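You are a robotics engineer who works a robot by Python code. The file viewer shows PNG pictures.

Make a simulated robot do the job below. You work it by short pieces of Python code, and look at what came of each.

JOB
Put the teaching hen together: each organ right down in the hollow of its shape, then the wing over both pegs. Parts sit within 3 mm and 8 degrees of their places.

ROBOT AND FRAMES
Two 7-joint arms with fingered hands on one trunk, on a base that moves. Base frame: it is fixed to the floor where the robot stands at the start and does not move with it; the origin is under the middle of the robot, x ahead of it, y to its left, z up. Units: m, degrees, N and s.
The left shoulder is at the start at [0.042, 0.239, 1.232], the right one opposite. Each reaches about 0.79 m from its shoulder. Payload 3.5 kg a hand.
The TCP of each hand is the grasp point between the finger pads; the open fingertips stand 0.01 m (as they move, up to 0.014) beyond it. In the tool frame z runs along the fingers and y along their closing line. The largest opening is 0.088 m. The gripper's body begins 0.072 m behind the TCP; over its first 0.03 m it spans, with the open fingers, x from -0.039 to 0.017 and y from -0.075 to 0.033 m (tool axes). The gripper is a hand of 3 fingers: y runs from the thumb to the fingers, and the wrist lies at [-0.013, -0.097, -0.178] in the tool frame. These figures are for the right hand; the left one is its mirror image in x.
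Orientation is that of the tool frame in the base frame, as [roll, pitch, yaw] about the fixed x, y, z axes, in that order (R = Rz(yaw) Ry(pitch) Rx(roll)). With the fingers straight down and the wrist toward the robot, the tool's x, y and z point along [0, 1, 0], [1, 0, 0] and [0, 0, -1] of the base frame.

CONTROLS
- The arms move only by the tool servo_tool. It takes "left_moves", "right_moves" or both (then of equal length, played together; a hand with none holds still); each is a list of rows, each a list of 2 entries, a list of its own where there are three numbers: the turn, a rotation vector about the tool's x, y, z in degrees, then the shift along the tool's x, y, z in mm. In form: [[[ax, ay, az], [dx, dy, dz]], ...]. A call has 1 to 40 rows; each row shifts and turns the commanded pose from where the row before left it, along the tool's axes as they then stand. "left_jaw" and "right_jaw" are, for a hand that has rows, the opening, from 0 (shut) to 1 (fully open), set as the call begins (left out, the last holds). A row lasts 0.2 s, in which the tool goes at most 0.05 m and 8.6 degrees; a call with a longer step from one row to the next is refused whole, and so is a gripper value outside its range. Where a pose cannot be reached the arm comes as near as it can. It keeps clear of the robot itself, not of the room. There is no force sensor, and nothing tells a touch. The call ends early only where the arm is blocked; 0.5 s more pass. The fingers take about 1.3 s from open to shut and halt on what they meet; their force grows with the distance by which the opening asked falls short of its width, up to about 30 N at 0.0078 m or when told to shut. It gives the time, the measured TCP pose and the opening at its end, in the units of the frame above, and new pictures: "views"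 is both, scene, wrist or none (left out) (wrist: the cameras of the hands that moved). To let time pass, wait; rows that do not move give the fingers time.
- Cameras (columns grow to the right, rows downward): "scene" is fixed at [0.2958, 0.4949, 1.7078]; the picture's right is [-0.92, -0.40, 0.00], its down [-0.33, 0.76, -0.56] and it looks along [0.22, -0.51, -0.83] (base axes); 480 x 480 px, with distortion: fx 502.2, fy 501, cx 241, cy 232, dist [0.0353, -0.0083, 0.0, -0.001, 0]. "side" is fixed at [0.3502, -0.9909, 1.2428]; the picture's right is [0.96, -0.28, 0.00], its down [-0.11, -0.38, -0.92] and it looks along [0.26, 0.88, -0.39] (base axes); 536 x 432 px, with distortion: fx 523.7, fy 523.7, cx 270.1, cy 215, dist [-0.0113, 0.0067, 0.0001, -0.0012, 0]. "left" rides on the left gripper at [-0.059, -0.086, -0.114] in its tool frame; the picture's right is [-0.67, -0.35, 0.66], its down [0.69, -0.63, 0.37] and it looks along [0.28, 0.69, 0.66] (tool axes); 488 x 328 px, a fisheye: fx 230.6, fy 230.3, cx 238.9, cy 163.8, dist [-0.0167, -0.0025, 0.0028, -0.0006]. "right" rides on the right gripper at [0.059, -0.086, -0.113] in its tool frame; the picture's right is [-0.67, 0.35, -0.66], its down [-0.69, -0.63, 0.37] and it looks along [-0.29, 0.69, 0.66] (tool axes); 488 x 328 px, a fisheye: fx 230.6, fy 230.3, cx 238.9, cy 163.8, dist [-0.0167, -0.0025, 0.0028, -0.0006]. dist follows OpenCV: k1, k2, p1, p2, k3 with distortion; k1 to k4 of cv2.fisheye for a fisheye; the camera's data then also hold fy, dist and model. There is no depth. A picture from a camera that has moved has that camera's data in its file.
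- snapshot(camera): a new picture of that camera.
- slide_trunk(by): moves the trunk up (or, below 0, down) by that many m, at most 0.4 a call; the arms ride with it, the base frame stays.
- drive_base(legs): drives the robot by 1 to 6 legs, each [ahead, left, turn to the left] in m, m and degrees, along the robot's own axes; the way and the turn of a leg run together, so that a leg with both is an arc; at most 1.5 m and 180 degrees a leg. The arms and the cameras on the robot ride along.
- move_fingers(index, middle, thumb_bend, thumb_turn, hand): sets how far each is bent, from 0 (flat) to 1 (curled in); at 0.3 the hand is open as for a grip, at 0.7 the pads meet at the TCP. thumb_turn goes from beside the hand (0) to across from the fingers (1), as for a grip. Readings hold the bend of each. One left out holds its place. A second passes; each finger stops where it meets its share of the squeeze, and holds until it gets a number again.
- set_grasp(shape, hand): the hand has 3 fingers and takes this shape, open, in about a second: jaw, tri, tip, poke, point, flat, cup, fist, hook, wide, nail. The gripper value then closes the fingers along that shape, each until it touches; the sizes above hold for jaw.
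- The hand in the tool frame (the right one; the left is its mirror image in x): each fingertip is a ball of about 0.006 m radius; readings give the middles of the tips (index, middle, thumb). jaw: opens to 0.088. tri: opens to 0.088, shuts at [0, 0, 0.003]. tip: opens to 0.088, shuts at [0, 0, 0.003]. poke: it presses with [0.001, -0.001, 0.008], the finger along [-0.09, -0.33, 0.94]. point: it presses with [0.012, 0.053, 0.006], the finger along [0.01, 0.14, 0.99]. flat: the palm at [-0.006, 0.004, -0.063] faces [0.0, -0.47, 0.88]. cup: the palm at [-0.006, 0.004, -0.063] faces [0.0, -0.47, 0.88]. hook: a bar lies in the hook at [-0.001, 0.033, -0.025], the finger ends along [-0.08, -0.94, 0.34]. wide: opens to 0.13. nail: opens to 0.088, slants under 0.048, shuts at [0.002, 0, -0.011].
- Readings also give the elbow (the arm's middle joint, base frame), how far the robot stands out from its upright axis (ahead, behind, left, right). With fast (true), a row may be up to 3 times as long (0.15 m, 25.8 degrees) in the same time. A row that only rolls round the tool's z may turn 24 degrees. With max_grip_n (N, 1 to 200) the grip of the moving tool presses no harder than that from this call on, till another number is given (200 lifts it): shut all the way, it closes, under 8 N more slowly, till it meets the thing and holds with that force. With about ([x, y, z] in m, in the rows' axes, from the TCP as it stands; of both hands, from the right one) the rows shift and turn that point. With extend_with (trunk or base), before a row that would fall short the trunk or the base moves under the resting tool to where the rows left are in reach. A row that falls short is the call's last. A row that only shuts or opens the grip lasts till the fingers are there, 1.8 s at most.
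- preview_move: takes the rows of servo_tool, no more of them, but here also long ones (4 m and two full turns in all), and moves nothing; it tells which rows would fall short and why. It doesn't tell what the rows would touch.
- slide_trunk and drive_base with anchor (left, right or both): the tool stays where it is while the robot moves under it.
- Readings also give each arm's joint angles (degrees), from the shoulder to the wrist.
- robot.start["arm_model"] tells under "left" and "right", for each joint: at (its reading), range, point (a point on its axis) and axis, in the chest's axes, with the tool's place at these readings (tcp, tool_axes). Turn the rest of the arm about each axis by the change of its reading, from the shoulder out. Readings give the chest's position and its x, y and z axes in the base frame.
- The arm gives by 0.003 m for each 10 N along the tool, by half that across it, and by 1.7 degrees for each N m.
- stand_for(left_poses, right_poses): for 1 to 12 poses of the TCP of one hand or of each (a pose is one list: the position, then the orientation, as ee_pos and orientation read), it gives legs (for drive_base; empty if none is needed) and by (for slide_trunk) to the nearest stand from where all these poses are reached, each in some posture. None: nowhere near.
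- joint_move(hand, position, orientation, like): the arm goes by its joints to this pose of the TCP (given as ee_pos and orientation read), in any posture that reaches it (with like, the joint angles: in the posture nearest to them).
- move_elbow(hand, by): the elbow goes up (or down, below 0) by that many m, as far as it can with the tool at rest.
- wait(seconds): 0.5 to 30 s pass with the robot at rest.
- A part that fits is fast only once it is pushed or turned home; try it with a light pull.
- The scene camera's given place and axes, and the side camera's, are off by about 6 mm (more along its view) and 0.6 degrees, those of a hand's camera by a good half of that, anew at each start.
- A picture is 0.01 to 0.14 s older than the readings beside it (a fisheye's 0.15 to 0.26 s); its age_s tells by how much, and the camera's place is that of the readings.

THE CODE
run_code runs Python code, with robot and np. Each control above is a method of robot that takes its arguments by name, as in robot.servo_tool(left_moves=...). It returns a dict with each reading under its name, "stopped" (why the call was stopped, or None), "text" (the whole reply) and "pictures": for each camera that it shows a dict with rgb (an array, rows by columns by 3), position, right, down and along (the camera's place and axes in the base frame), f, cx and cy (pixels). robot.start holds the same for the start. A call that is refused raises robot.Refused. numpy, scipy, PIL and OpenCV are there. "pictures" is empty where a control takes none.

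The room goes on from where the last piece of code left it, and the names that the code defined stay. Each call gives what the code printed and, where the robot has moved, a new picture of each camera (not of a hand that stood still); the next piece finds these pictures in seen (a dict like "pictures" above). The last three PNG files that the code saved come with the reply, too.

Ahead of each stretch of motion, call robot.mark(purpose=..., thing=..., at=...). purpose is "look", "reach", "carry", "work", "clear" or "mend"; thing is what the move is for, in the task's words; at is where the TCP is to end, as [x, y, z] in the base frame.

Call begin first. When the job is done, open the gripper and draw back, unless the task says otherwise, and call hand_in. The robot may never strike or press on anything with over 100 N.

Request:
begin()

```text
The code runs in /workdir/runs/start0.
time_s: 0.0
left_ee_pos: [0.5426, 0.1783, 1.0441]
left_orientation: [180.0, -0.2, 90.0]
left_gripper_width: 0.0878
left_shape: jaw
left_bend: [0.3, 0.3, 0.3, 0.97]
left_fingertips: [[-0.0043, 0.0495, 0.0021], [0.0096, 0.0501, 0.0034], [0.0002, -0.0501, 0.0014]]
left_joint angles: [43.7, -0.5, 7.5, 104.6, 44.7, -134.1, 52.9]
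left_elbow: [0.2469, 0.2104, 1.0144]
right_ee_pos: [0.2981, -0.4778, 1.0361]
right_orientation: [-180.0, -0.1, 90.0]
right_gripper_width: 0.0874
right_shape: jaw
right_bend: [0.3, 0.3, 0.3, 0.97]
right_fingertips: [[0.0048, 0.0492, 0.0013], [-0.0093, 0.0497, 0.0029], [-0.0003, -0.0506, 0.0017]]
right_joint angles: [-22.7, 54.5, 44.2, 128.8, 99.1, -99.0, 36.7]
right_elbow: [-0.0562, -0.4942, 1.0857]
trunk travel left (down, up): [-0.305, 0.15]
robot x, y, heading: [0.002, 0.0014, 0.2]
stands out: [0.607, 0.23, 0.304, 0.568]
chest position: [-0.0094, -0.0021, 1.2298]
chest axes: [[0.998, 0.0001, -0.0625], [0.0, 1.0, 0.0014], [0.0625, -0.0014, 0.998]]
at 0 s; pictures: scene, right, left, side
```

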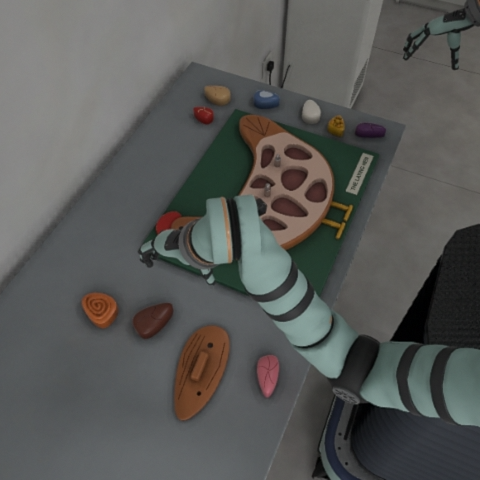

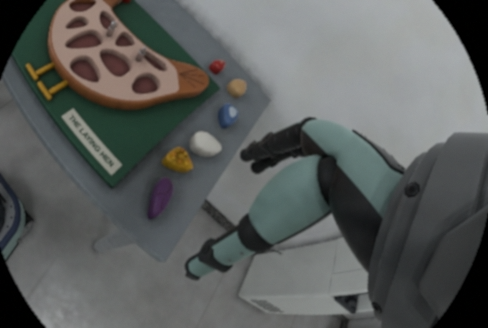

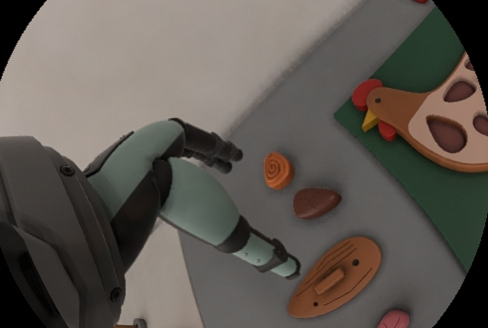

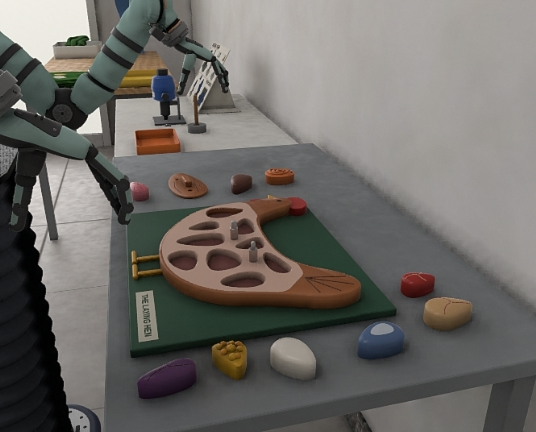

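```python
import cv2, json, os
from PIL import Image
S=robot.start
print(S.keys())
for k,p in S['pictures'].items():
    print(k,{a:(b if a!='rgb' else b.shape) for a,b in p.items()})
print(S['arm_model'])
print(S['text'])
def save(img,name,box=None,s=3):
    if box is not None:
        x0,y0,x1,y1=box; img=img[y0:y1,x0:x1]
    im=cv2.resize(np.ascontiguousarray(img),None,fx=s,fy=s,interpolation=cv2.INTER_CUBIC)
    Image.fromarray(im).save(name)
P0=S['pictures']
save(P0['scene']['rgb'],'a.png',(160,60,420,300),5)
save(P0['side']['rgb'],'b.png',(100,140,500,420),3)
save(P0['scene']['rgb'],'c.png',(60,200,320,440),5)
print(os.getcwd(),os.listdir('.'))
```

```text
dict_keys(['stopped', 'text', 'time_s', 'left_ee_pos', 'left_orientation', 'left_gripper_width', 'left_shape', 'left_bend', 'left_fingertips', 'left_joint angles', 'left_elbow', 'right_ee_pos', 'right_orientation', 'right_gripper_width', 'right_shape', 'right_bend', 'right_fingertips', 'right_joint angles', 'right_elbow', 'trunk travel left (down, up)', 'robot x, y, heading', 'stands out', 'chest position', 'chest axes', 'pictures', 'arm_model'])
scene {'position': array([0.2958, 0.4949, 1.7078]), 'right': array([-0.9172, -0.3985,  0.    ]), 'down': array([-0.3312,  0.7623, -0.5561]), 'along': array([ 0.2216, -0.51  , -0.8311]), 'f': 502.2, 'cx': 241.0, 'cy': 232.0, 'fy': 501.0, 'dist': array([ 0.0353, -0.0083,  0.    , -0.001 ,  0.    ]), 'model': 'radial', 'age_s': 0.06, 'rgb': (480, 480, 3)}
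right {'position': array([ 0.2112, -0.4197,  1.1496]), 'right': array([ 0.3492, -0.6711,  0.6539]), 'down': array([-0.6306, -0.6845, -0.3657]), 'along': array([ 0.693 , -0.2846, -0.6623]), 'f': 230.6, 'cx': 238.9, 'cy': 163.8, 'fy': 230.3, 'dist': array([-0.0167, -0.0025,  0.0028, -0.0006]), 'model': 'fisheye', 'age_s': 0.218, 'rgb': (328, 488, 3)}
left {'position': array([0.4576, 0.1191, 1.1583]), 'right': array([-0.3467, -0.67  , -0.6565]), 'down': array([-0.6299,  0.6849, -0.3664]), 'along': array([ 0.6951,  0.2865, -0.6594]), 'f': 230.6, 'cx': 238.9, 'cy': 163.8, 'fy': 230.3, 'dist': array([-0.0167, -0.0025,  0.0028, -0.0006]), 'model': 'fisheye', 'age_s': 0.18, 'rgb': (328, 488, 3)}
side {'position': array([ 0.3502, -0.9909,  1.2428]), 'right': array([ 0.9602, -0.2795,  0.    ]), 'down': array([-0.1093, -0.3754, -0.9204]), 'along': array([ 0.2572,  0.8837, -0.391 ]), 'f': 523.7, 'cx': 270.1, 'cy': 215.0, 'fy': 523.7, 'dist': array([-0.0113,  0.0067,  0.0001, -0.0012,  0.    ]), 'model': 'radial', 'age_s': 0.049, 'rgb': (432, 536, 3)}
{'left': {'at': [43.74, -0.52, 7.46, 104.6, 44.68, -134.15, 52.87], 'range': [[-66.0, 170.0], [-23.0, 147.0], [-147.0, 147.0], [2.0, 144.0], [-164.0, 164.0], [-164.0, 164.0], [-172.0, 172.0]], 'point': [[0.0381, 0.1747, 0.0009], [0.0519, 0.2404, 0.0061], [0.1115, 0.2325, -0.0613], [0.272, 0.2117, -0.1994], [0.3464, 0.204, -0.1393], [0.4538, 0.1942, 0.0224], [0.4896, 0.1941, -0.0193]], 'axis': [[0.0004, -0.9557, -0.2942], [0.7214, -0.2035, 0.6619], [-0.6598, 0.0884, 0.7463], [-0.1149, -0.9932, 0.016], [-0.5524, 0.0505, -0.8321], [-0.8498, -0.5227, -0.0687], [-0.6508, 0.0014, 0.7592]], 'slides': [False, False, False, False, False, False, False], 'tcp': [0.5616, 0.1812, -0.1489], 'tool_axes': [[0.0001, 1.0, -0.0018], [0.998, 0.0, 0.0629],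 [0.0629, -0.0018, -0.998]]}, 'right': {'at': [-22.7, 54.48, 44.2, 128.75, 99.06, -98.97, 36.7], 'range': [[-66.0, 170.0], [-23.0, 147.0], [-147.0, 147.0], [2.0, 144.0], [-164.0, 164.0], [-164.0, 164.0], [-172.0, 172.0]], 'point': [[0.0381, -0.1713, 0.0013], [0.0304, -0.2383, 0.0029], [0.0027, -0.3102, -0.0442], [-0.0381, -0.4924, -0.1462], [0.0463, -0.5091, -0.1037], [0.2085, -0.4874, 0.0013], [0.2443, -0.4875, -0.0405]], 'axis': [[-0.0005, -0.9549, 0.2968], [-0.923, 0.1146, 0.3672], [-0.3064, -0.7963, -0.5215], [-0.4767, -0.3459, 0.8082], [0.8343, 0.1115, 0.5399], [0.719, -0.6937, -0.0415], [0.651, -0.0008, -0.7591]], 'slides': [False, False, False, False, False, False, False], 'tcp': [0.3163, -0.475, -0.1701], 'tool_axes': [[-0.0009, 1.0, -0.0019], [0.998, 0.001, 0.0631], [0.0631, -0.0018, -0.998]]}}
time_s: 0.0
left_ee_pos: [0.5426, 0.1783, 1.0441]
left_orientation: [180.0, -0.2, 90.0]
left_gripper_width: 0.0878
left_shape: jaw
left_bend: [0.3, 0.3, 0.3, 0.97]
left_fingertips: [[-0.0043, 0.0495, 0.0021], [0.0096, 0.0501, 0.0034], [0.0002, -0.0501, 0.0014]]
left_joint angles: [43.7, -0.5, 7.5, 104.6, 44.7, -134.1, 52.9]
left_elbow: [0.2469, 0.2104, 1.0144]
right_ee_pos: [0.2981, -0.4778, 1.0361]
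right_orientation: [-180.0, -0.1, 90.0]
right_gripper_width: 0.0874
right_shape: jaw
right_bend: [0.3, 0.3, 0.3, 0.97]
right_fingertips: [[0.0048, 0.0492, 0.0013], [-0.0093, 0.0497, 0.0029], [-0.0003, -0.0506, 0.0017]]
right_joint angles: [-22.7, 54.5, 44.2, 128.8, 99.1, -99.0, 36.7]
right_elbow: [-0.0562, -0.4942, 1.0857]
trunk travel left (down, up): [-0.305, 0.15]
robot x, y, heading: [0.002, 0.0014, 0.2]
stands out: [0.607, 0.23, 0.304, 0.568]
chest position: [-0.0094, -0.0021, 1.2298]
chest axes: [[0.998, 0.0001, -0.0625], [0.0, 1.0, 0.0014], [0.0625, -0.0014, 0.998]]
/workdir/runs/start0 ['now.json', '.link', '.new', 'a.png', '.mark', 'c.png', '.shown', 'printed.txt', 'pics', 'b.png']
at 0 s; pictures: a.png, b.png, c.png
```

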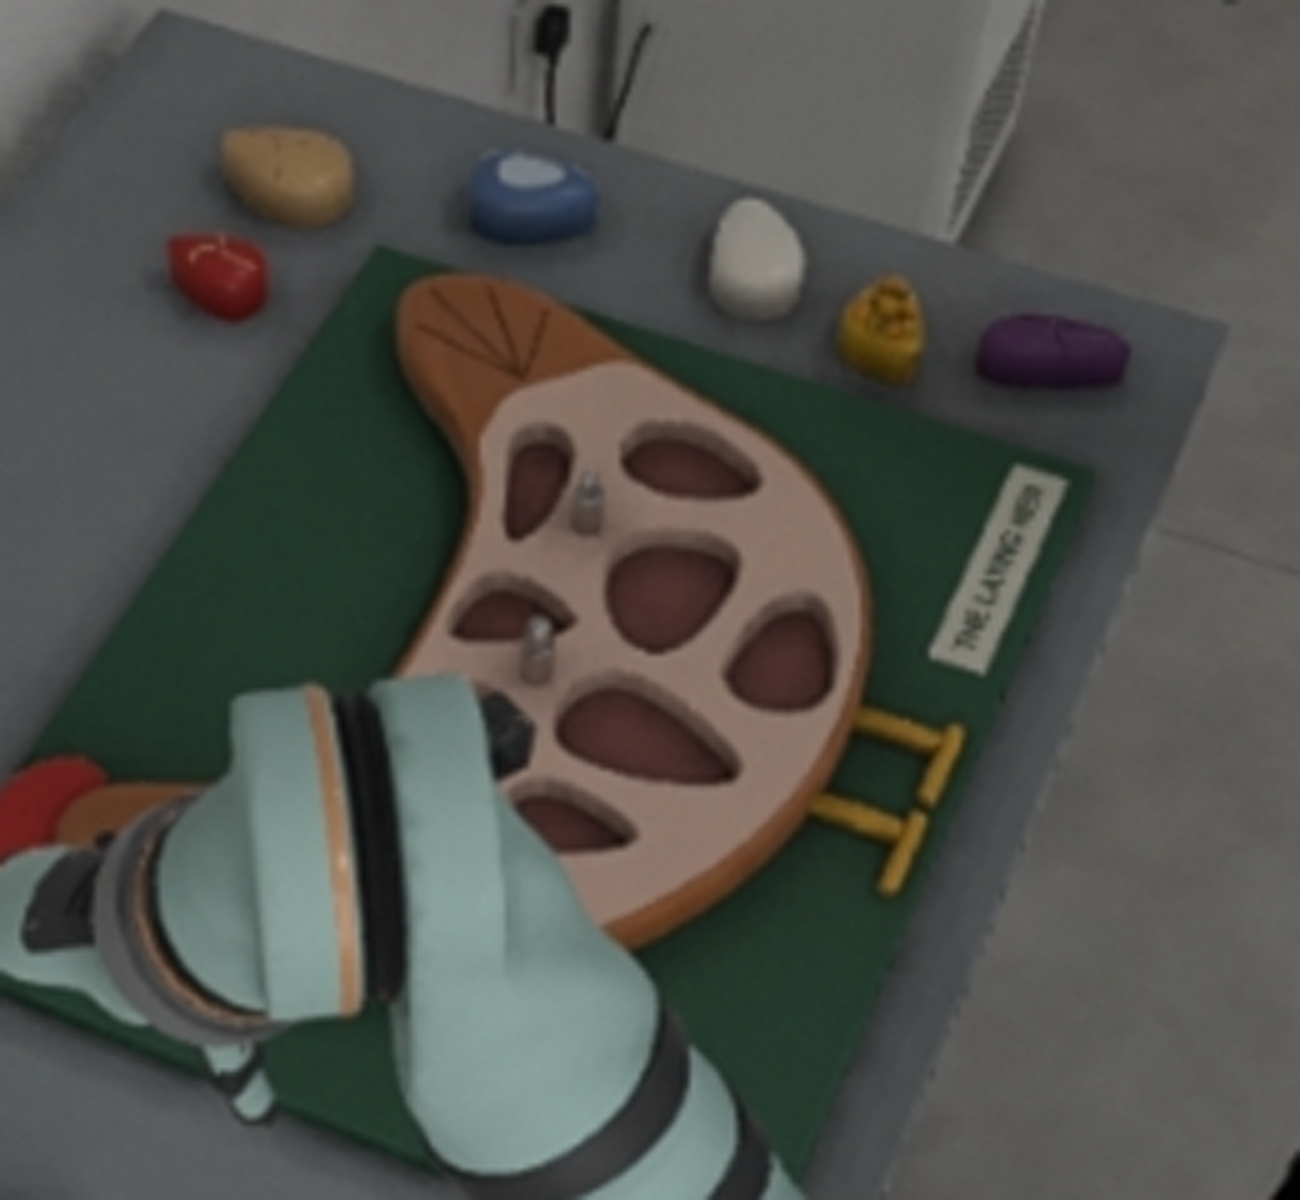

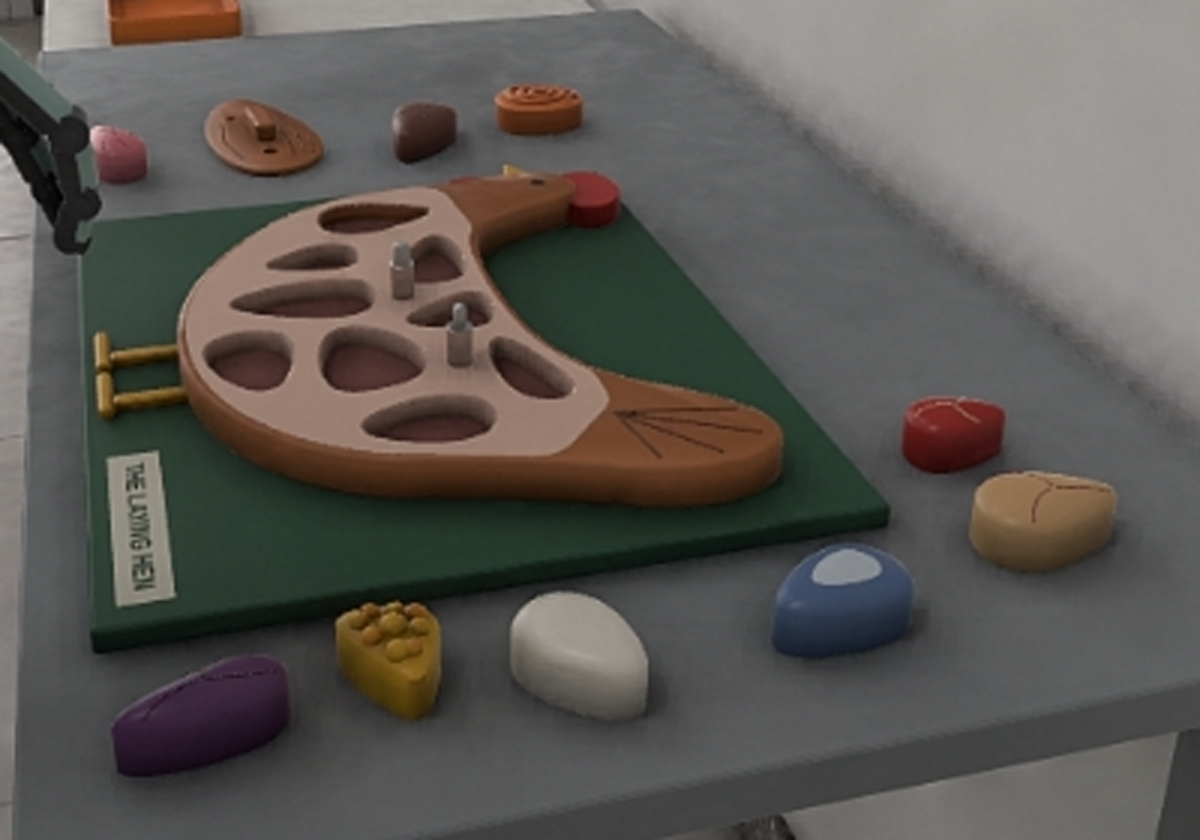

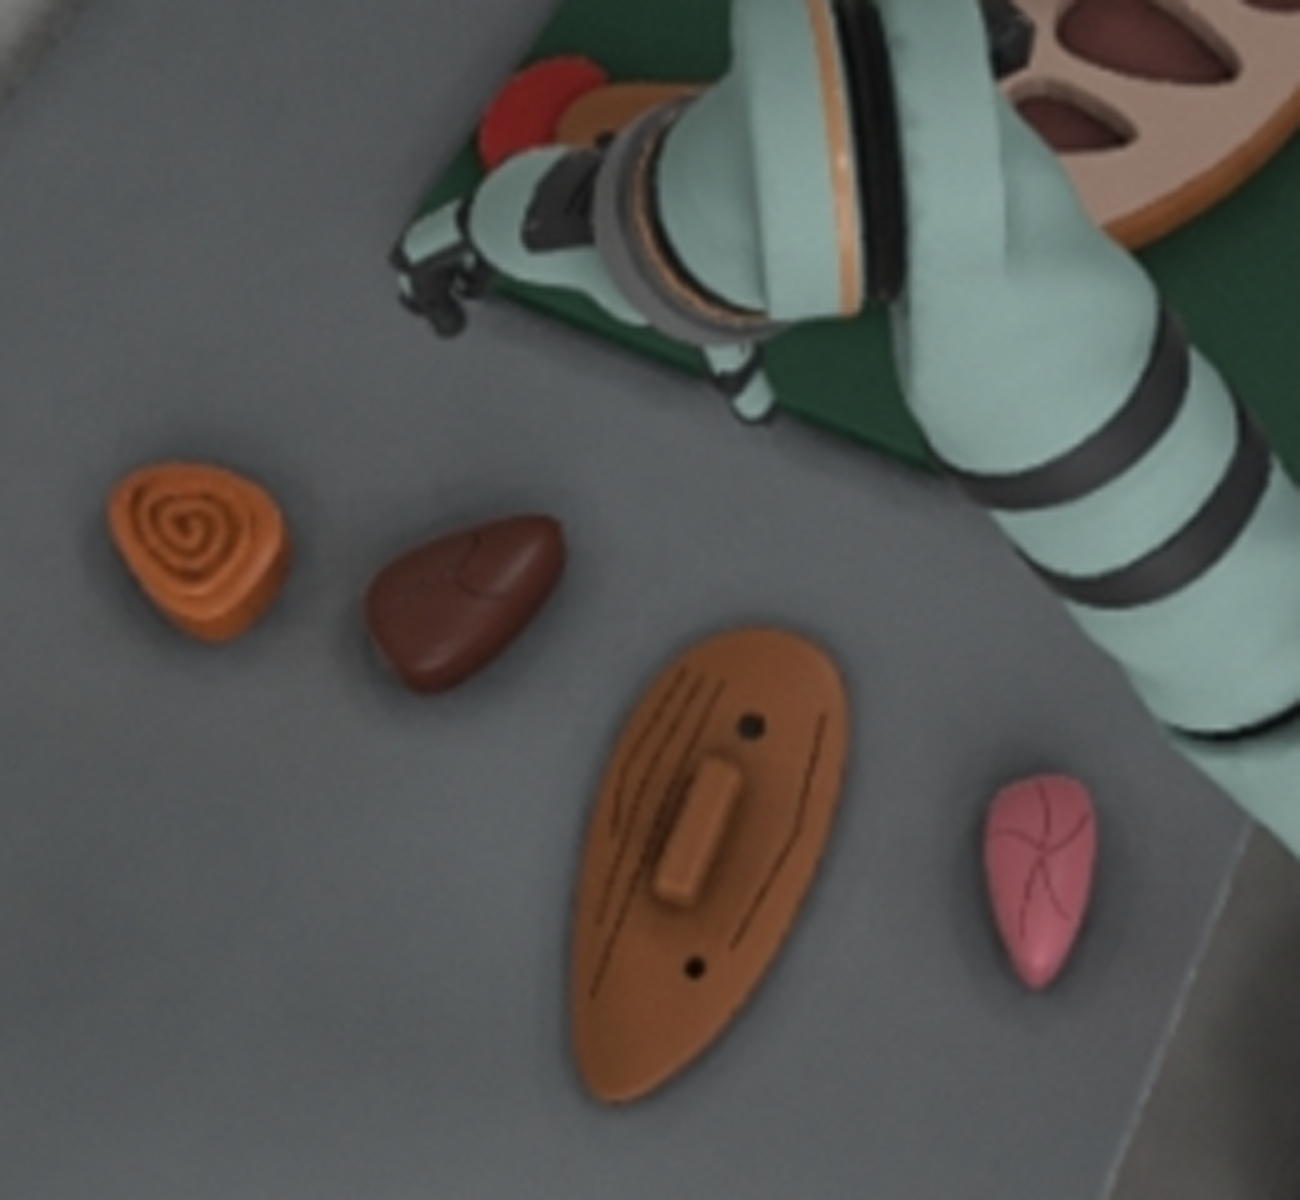

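```python
from scipy.spatial.transform import Rotation as Rot
from scipy.optimize import least_squares
class Cam:
    def __init__(s,p):
        s.pos=np.array(p['position'],float)
        R=np.array([p['right'],p['down'],p['along']],float)
        U,_,Vt=np.linalg.svd(R); s.R=U@Vt
        s.K=np.array([[p['f'],0,p['cx']],[0,p['fy'],p['cy']],[0,0,1.]])
        s.d=np.array(p['dist'],float); s.fish=p['model']=='fisheye'; s.rgb=p['rgb']
    def adj(s,dv):
        import copy
        c=copy.copy(s); c.pos=s.pos+s.R.T@dv[:3]; c.R=Rot.from_rotvec(dv[3:6]).as_matrix()@s.R; return c
    def proj(s,X):
        X=np.asarray(X,float); sh=X.shape[:-1]
        Xc=(X.reshape(-1,3)-s.pos)@s.R.T
        if s.fish:
            r=np.hypot(Xc[:,0],Xc[:,1]); th=np.arctan2(r,Xc[:,2]); k=s.d
            td=th*(1+k[0]*th**2+k[1]*th**4+k[2]*th**6+k[3]*th**8)
            x=Xc[:,0]/np.maximum(r,1e-12)*td; y=Xc[:,1]/np.maximum(r,1e-12)*td
        else:
            a=Xc[:,0]/Xc[:,2]; b=Xc[:,1]/Xc[:,2]; r2=a*a+b*b; k1,k2,p1,p2,k3=s.d
            f=1+k1*r2+k2*r2**2+k3*r2**3
            x=a*f+2*p1*a*b+p2*(r2+2*a*a); y=b*f+p1*(r2+2*b*b)+2*p2*a*b
        return np.stack([s.K[0,0]*x+s.K[0,2],s.K[1,1]*y+s.K[1,2]],-1).reshape(sh+(2,))
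    def ray(s,uv):
        uv=np.asarray(uv,float); sh=uv.shape[:-1]; u=uv.reshape(-1,2)
        if s.fish:
            x=(u[:,0]-s.K[0,2])/s.K[0,0]; y=(u[:,1]-s.K[1,2])/s.K[1,1]; td=np.hypot(x,y); th=td.copy(); k=s.d
            for _ in range(10): th=td/(1+k[0]*th**2+k[1]*th**4+k[2]*th**6+k[3]*th**8)
            d=np.stack([np.sin(th)*x/np.maximum(td,1e-12),np.sin(th)*y/np.maximum(td,1e-12),np.cos(th)],-1)
        else:
            n=cv2.undistortPoints(u.reshape(-1,1,2),s.K,s.d).reshape(-1,2); d=np.c_[n,np.ones(len(n))]; d/=np.linalg.norm(d,axis=1,keepdims=True)
        return (d@s.R).reshape(sh+(3,))
    def onz(s,uv,z):
        d=s.ray(uv); t=(z-s.pos[2])/d[...,2]; return s.pos+d*t[...,None]
def tri(obs):
    A=np.zeros((3,3));b=np.zeros(3)
    for c,uv in obs:
        d=c.ray(np.array(uv,float)); M=np.eye(3)-np.outer(d,d); A+=M; b+=M@c.pos
    X=np.linalg.solve(A,b); return X,[np.round(c.proj(X)-np.array(uv),1) for c,uv in obs]
C0={k:Cam(p) for k,p in P0.items()}
a=robot.snapshot(camera='scene'); print(a.keys())
d=a['pictures']['scene']['rgb'].astype(float)-P0['scene']['rgb']; print(d.std(),np.abs(d).max())
save(P0['right']['rgb'],'a.png',(0,0,290,270),5)
save(P0['left']['rgb'],'b.png',(230,0,488,328),4)
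def un(x,y,box,s): return ((x+.5)/s-.5+box[0],(y+.5)/s-.5+box[1])
A=lambda x,y:un(x,y,(160,60),5); B=lambda x,y:un(x,y,(100,140),3); Cc=lambda x,y:un(x,y,(60,200),5)
for n,(p,q) in {'boardNR':(A(1093,470),B(92,634)),'boardFR':(A(380,246),B(888,509)),'tail':(A(523,377),B(617,414)),'peg1':(A(591,478),B(460,305)),'peg2':(A(541,622),B(401,243)),'lab1':(A(1068,481),B(117,606)),'lab2':(A(1017,464),B(175,598)),'lab3':(A(930,657),B(158,451)),'lab4':(A(982,675),B(107,457)),'whole1':(Cc(751,726),B(270,151))}.items():
    print(n,tri([(C0['scene'],p),(C0['side'],q)]))
```

```text
dict_keys(['stopped', 'text', 'taken', 'pictures'])
1.0819687623934013 7.0
boardNR (array([ 0.32762937, -0.39680766,  0.80777057]), [array([-1.5, -0.4]), array([-2.8,  0.5])])
boardFR (array([ 0.70842979, -0.40817714,  0.80663505]), [array([-1.8, -1.8]), array([-3.8,  2.2])])
tail (array([ 0.59575516, -0.32439198,  0.83348479]), [array([-1.9, -1.5]), array([-3.3,  1.6])])
peg1 (array([ 0.53263762, -0.24549008,  0.8681934 ]), [array([-2.1, -1.4]), array([-3.3,  1.3])])
peg2 (array([ 0.52064877, -0.15738112,  0.86992529]), [array([-1.8, -1.1]), array([-2.4,  0.9])])
lab1 (array([ 0.33800975, -0.38286628,  0.81021819]), [array([-2.1, -0.6]), array([-3.8,  0.7])])
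lab2 (array([ 0.36343458, -0.38423371,  0.81012745]), [array([-2. , -0.7]), array([-3.8,  0.8])])
lab3 (array([ 0.36664827, -0.2535187 ,  0.81064072]), [array([-2. , -0.7]), array([-3.1,  0.6])])
lab4 (array([ 0.34132789, -0.25238681,  0.81092997]), [array([-1.7, -0.6]), array([-2.6,  0.5])])
whole1 (array([0.49174517, 0.19806633, 0.80525514]), [array([-1.5, -0.9]), array([-1.3,  0.4])])
at 0 s; pictures: a.png, b.png
```

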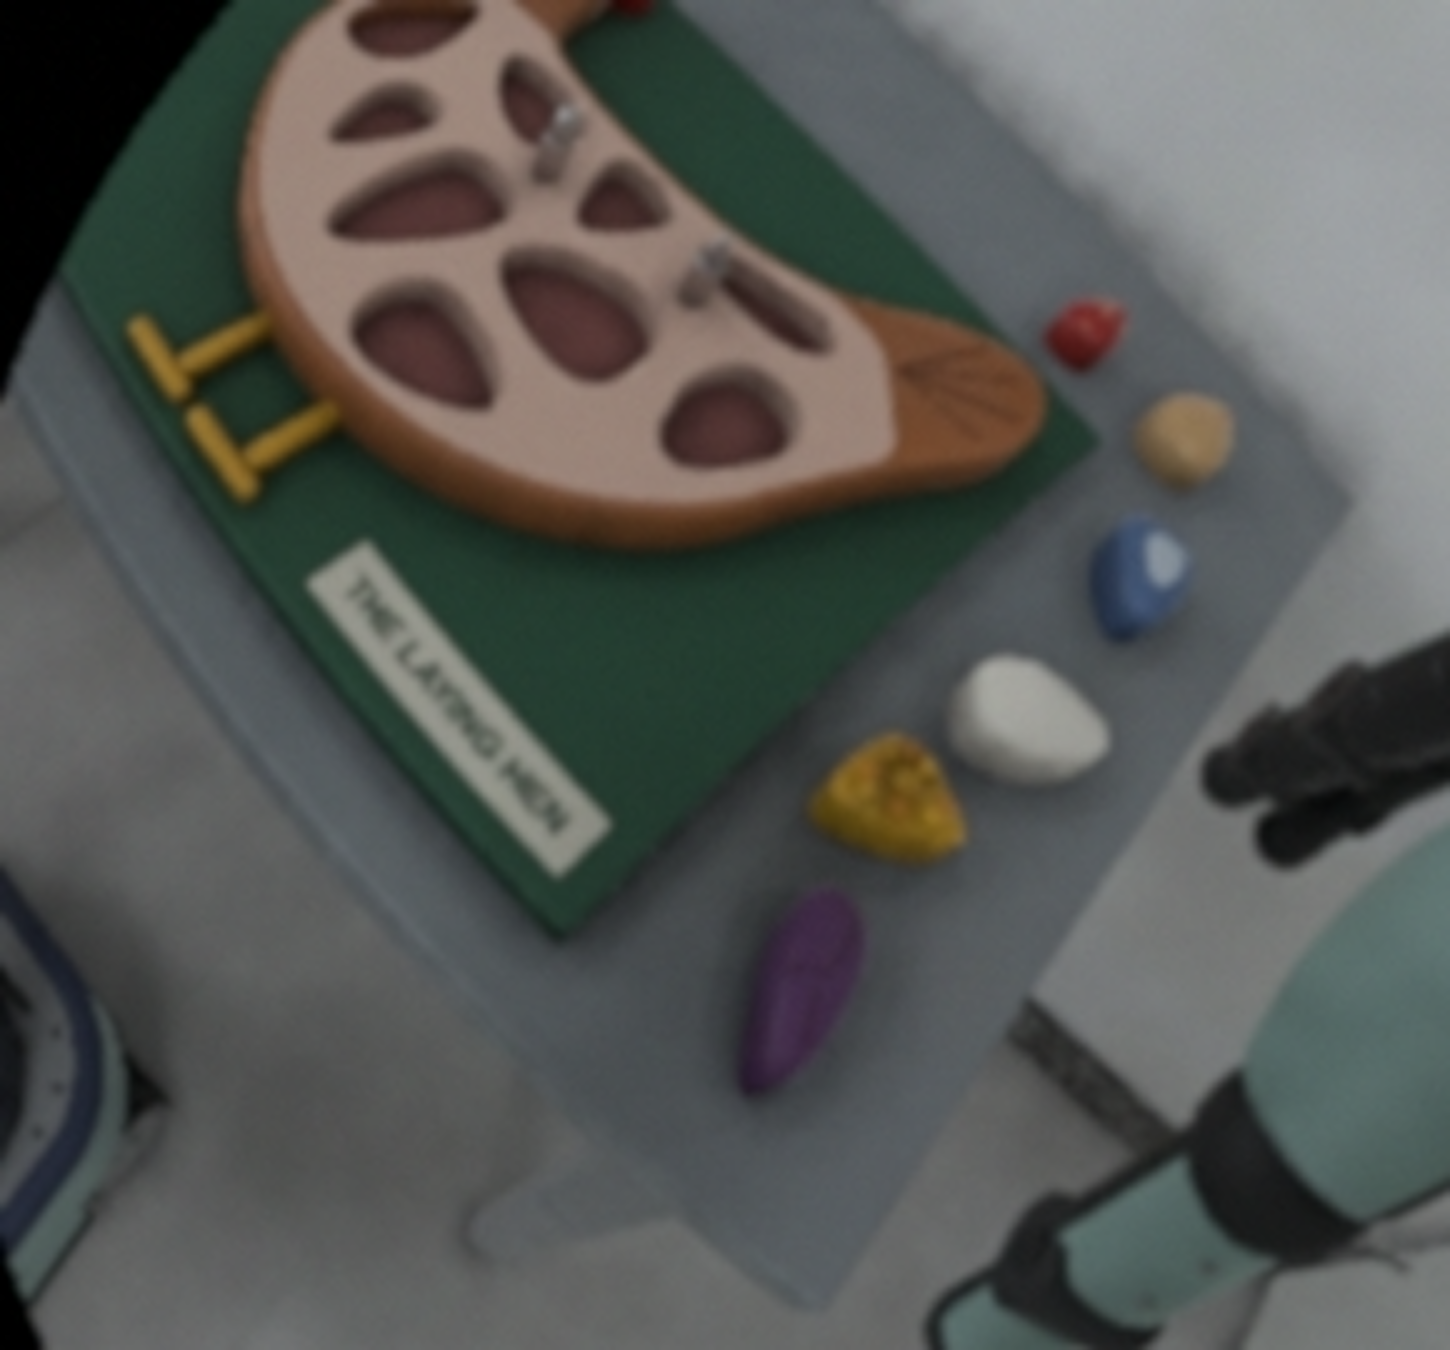

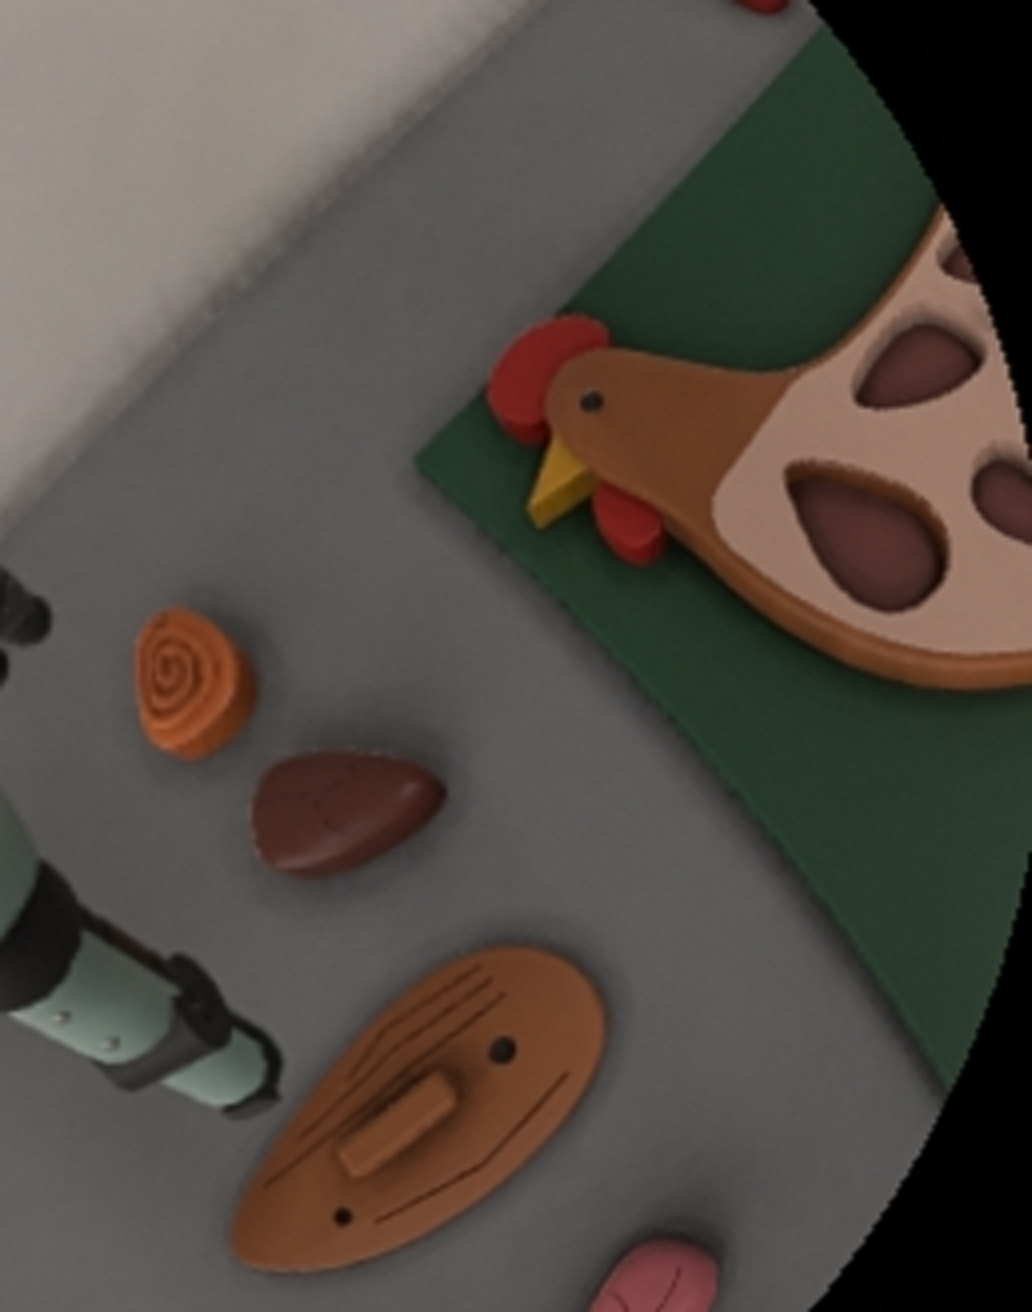

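```python
Rr=lambda x,y:un(x,y,(0,0),5); Ll=lambda x,y:un(x,y,(230,0),4)
F={'boardNR':{'scene':A(1093,470),'side':B(92,634),'right':Rr(560,925)},
'boardFR':{'scene':A(380,246),'side':B(888,509),'right':Rr(1099,437)},
'tail':{'scene':A(523,377),'side':B(617,414),'right':Rr(900,372)},
'peg1':{'scene':A(591,478),'side':B(460,305),'right':Rr(718,255)},
'peg2':{'scene':A(541,622),'side':B(401,243),'right':Rr(570,118)},
'lab1':{'scene':A(1068,481),'side':B(117,606),'right':Rr(560,878)},
'lab2':{'scene':A(1017,464),'side':B(175,598),'right':Rr(612,825)},
'lab3':{'scene':A(930,657),'side':B(158,451),'right':Rr(367,539)},
'lab4':{'scene':A(982,675),'side':B(107,457),'right':Rr(306,582)},
'wh1':{'scene':Cc(751,726),'side':B(270,151),'left':Ll(503,1050)},
'wh2':{'scene':Cc(695,968),'side':B(231,118),'left':Ll(343,1217)},
'eye':{'scene':Cc(605,138),'side':B(538,182),'left':Ll(592,401)},
'spiral':{'scene':Cc(187,524),'left':Ll(171,668)},
'tabFR':{'scene':A(160,10),'right':Rr(1353,495)},
'wl1':{'scene':Cc(592,998),'left':Ll(265,1187)},
'wl2':{'scene':Cc(733,948),'left':Ll(376,1222)},
'wl3':{'scene':Cc(825,714),'left':Ll(567,1073)},
'wl4':{'scene':Cc(722,681),'left':Ll(505,994)},
}
cn=['scene','side','right','left']; fn=list(F)
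X0=np.array([tri([(C0[c],uv) for c,uv in F[n].items()])[0] for n in fn])
sig={'scene':np.r_[.004,.004,.006,[np.radians(.4)]*3],'side':np.r_[.004,.004,.006,[np.radians(.4)]*3],'right':np.r_[.002,.002,.003,[np.radians(.25)]*3],'left':np.r_[.002,.002,.003,[np.radians(.25)]*3]}
def res(p):
    r=[];cs={c:C0[c].adj(p[6*i:6*i+6]) for i,c in enumerate(cn)}; X=p[24:].reshape(-1,3)
    for i,c in enumerate(cn): r+=list(p[6*i:6*i+6]/sig[c])
    for j,n in enumerate(fn):
        for c,uv in F[n].items(): r+=list((cs[c].proj(X[j])-uv)/.4)
    z=lambda n:X[fn.index(n),2]
    for n in ['boardFR','lab1','lab2','lab3','lab4']: r.append((z(n)-z('boardNR'))/.001)
    r.append((z('wh1')-z('wh2'))/.001); r.append((z('peg1')-z('peg2'))/.001)
    return np.array(r)
o=least_squares(res,np.r_[np.zeros(24),X0.ravel()],x_scale=.001,loss='soft_l1')
C1={c:C0[c].adj(o.x[6*i:6*i+6]) for i,c in enumerate(cn)}
np.set_printoptions(precision=4,suppress=True,linewidth=150)
for i,c in enumerate(cn): print(c,o.x[6*i:6*i+3]*1000,np.degrees(o.x[6*i+3:6*i+6]))
X1=dict(zip(fn,o.x[24:].reshape(-1,3)))
for n in fn: print(n,X1[n],{c:np.round(C1[c].proj(X1[n])-uv,1) for c,uv in F[n].items()})
def top(c,z,xr,yr,mm=.4,img=None):
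    # picture up = +x, picture left = +y
    xs=np.arange(xr[1],xr[0],-mm/1000); ys=np.arange(yr[1],yr[0],-mm/1000)
    G=np.stack(list(np.meshgrid(xs,ys,indexing='ij'))+[np.full((len(xs),len(ys)),z)],-1)
    uv=c.proj(G).astype(np.float32)
    return cv2.remap(np.ascontiguousarray(c.rgb if img is None else img),uv[...,0],uv[...,1],cv2.INTER_CUBIC)
zt=X1['tail'][2]
ims=[top(C1[c],zt,(.37,.65),(-.36,0.03),.5) for c in cn]
Image.fromarray(np.vstack([np.hstack(ims[:2]),np.hstack(ims[2:])])).save('a.png')
```

```text
scene [-1.3903 -0.6479  8.6454] [-0.6713  0.4969 -0.3528]
side [-0.3448  0.4351  3.1884] [ 0.1796 -0.4926  0.1363]
right [ 2.1381  0.5237 -0.9695] [-0.085  -0.0383  0.0797]
left [-0.4006  1.5682  0.9247] [ 0.1055  0.0456 -0.136 ]
boardNR [ 0.3383 -0.4026  0.8112] {'scene': array([0.6, 0.3]), 'side': array([ 0.1, -1.8]), 'right': array([0.5, 0.2])}
boardFR [ 0.7178 -0.4146  0.8107] {'scene': array([-0.1,  0.1]), 'side': array([-0. , -0.3]), 'right': array([0.2, 0.5])}
tail [ 0.6055 -0.3325  0.8362] {'scene': array([ 0.1, -0.1]), 'side': array([0.1, 0.1]), 'right': array([-0.2, -0.2])}
peg1 [ 0.5425 -0.2541  0.8693] {'scene': array([-0.1, -0.2]), 'side': array([-0.5,  0.4]), 'right': array([ 0.2, -2.8])}
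peg2 [ 0.5312 -0.1663  0.8699] {'scene': array([0.1, 0.1]), 'side': array([0.1, 0.3]), 'right': array([-0.1, -0.1])}
lab1 [ 0.3494 -0.3914  0.8119] {'scene': array([-0.1, -0.2]), 'side': array([-0.2,  0.5]), 'right': array([-0.1, -0.4])}
lab2 [ 0.3747 -0.3922  0.8121] {'scene': array([-0.2, -0.1]), 'side': array([-0. ,  0.2]), 'right': array([-0.1, -0. ])}
lab3 [ 0.3787 -0.2617  0.8116] {'scene': array([-0.5, -0. ]), 'side': array([ 0.1, -0.2]), 'right': array([-0.2,  0.8])}
lab4 [ 0.3529 -0.2604  0.8115] {'scene': array([0.1, 0.3]), 'side': array([ 0. , -0.1]), 'right': array([0.1, 0.1])}
wh1 [0.5046 0.188  0.803 ] {'scene': array([ 0.1, -0. ]), 'side': array([0.1, 0.1]), 'left': array([-0.,  0.])}
wh2 [0.4842 0.277  0.8028] {'scene': array([-0. , -0.1]), 'side': array([-0.3,  0. ]), 'left': array([-0.1, -0.1])}
eye [ 0.6652 -0.0118  0.8358] {'scene': array([0.3, 0.1]), 'side': array([ 0.5, -0.2]), 'left': array([0. , 0.1])}
spiral [0.7337 0.2073 0.8268] {'scene': array([-0., -0.]), 'left': array([0., 0.])}
tabFR [ 0.916  -0.5556  0.8   ] {'scene': array([-0. , -0.1]), 'right': array([-0.1,  0. ])}
wl1 [0.5128 0.3008 0.8034] {'scene': array([-0., -0.]), 'left': array([0., 0.])}
wl2 [0.4748 0.2656 0.8034] {'scene': array([-0.1, -0. ]), 'left': array([0., 0.])}
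wl3 [0.4815 0.1729 0.8028] {'scene': array([-0.2, -0. ]), 'left': array([0.1, 0.1])}
wl4 [0.5226 0.1757 0.8017] {'scene': array([0.2, 0.1]), 'left': array([-0.1, -0.1])}
at 0 s; pictures: a.png
```

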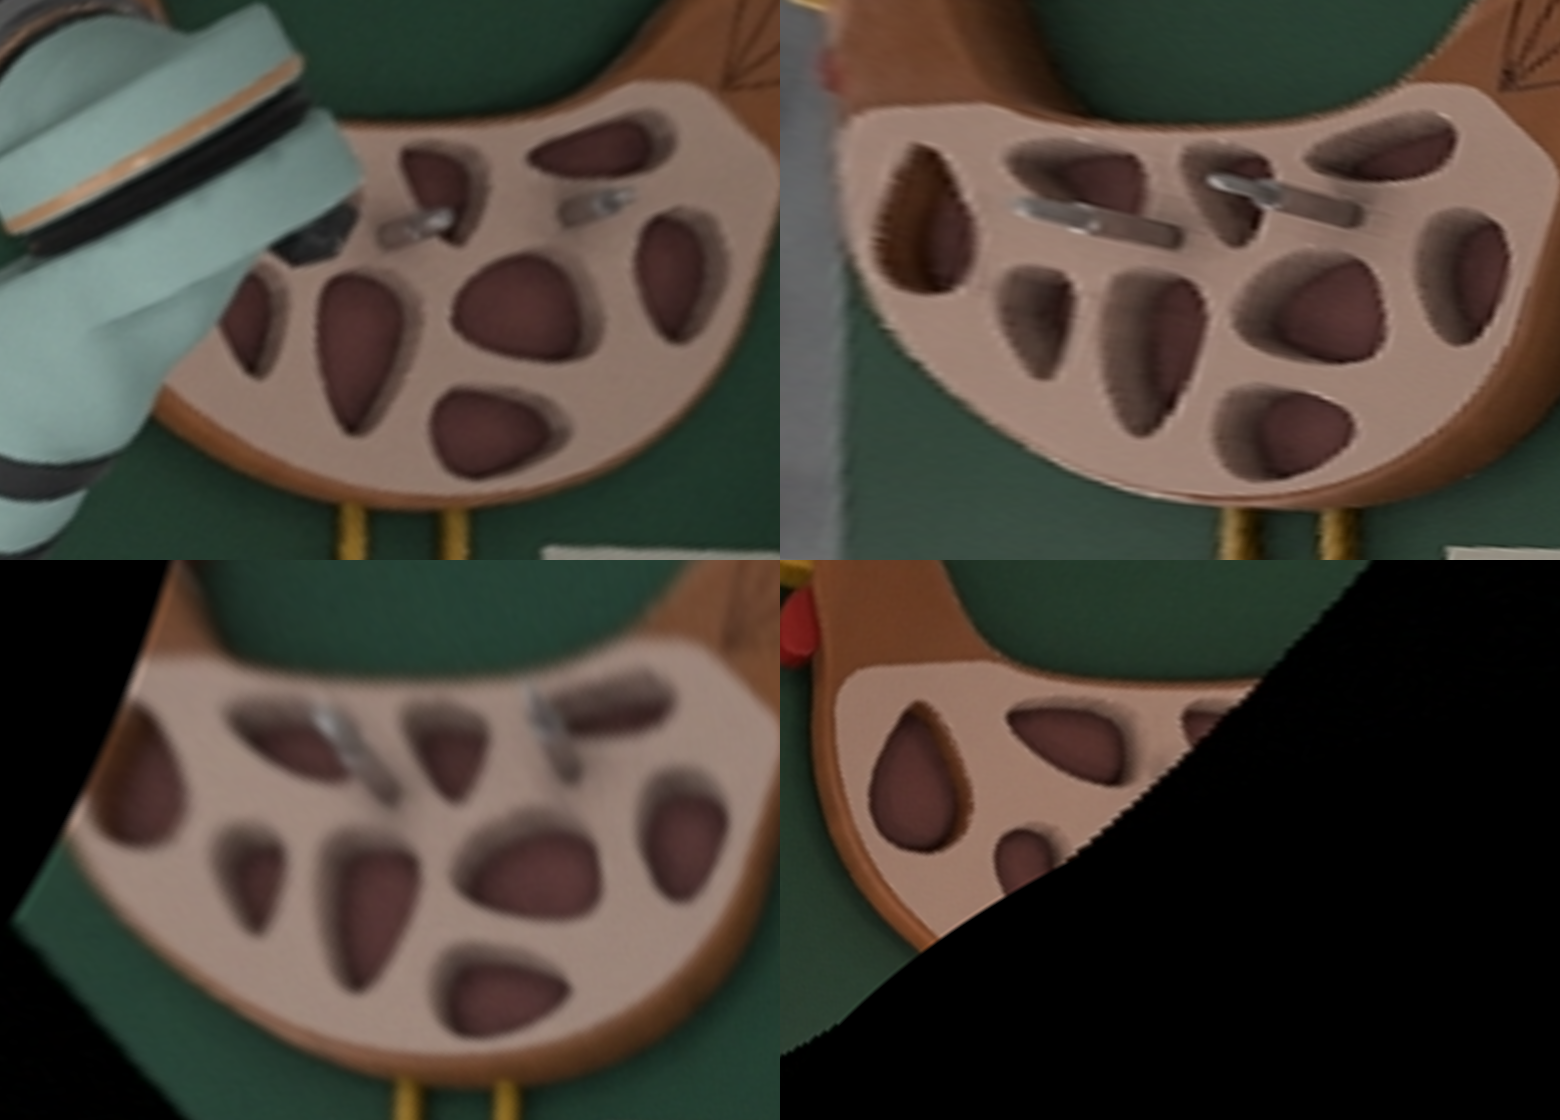

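```python
def bright(im,g=1.5): return np.clip(im.astype(float)*g,0,255).astype(np.uint8)
ims=[np.rot90(top(C1[c],.82,(.32,.88),(-.56,-.34),.4)) for c in ['scene','side','right']]
Image.fromarray(bright(np.vstack(ims))).save('a.png')
ims=[np.rot90(top(C1[c],.82,(.32,.80),(.12,.35),.4)) for c in ['scene','left']]
Image.fromarray(bright(np.vstack(ims))).save('b.png')
save(P0['side']['rgb'],'c.png',(125,260,485,410),4)
```

```text
at 0 s; pictures: a.png, b.png, c.png
```

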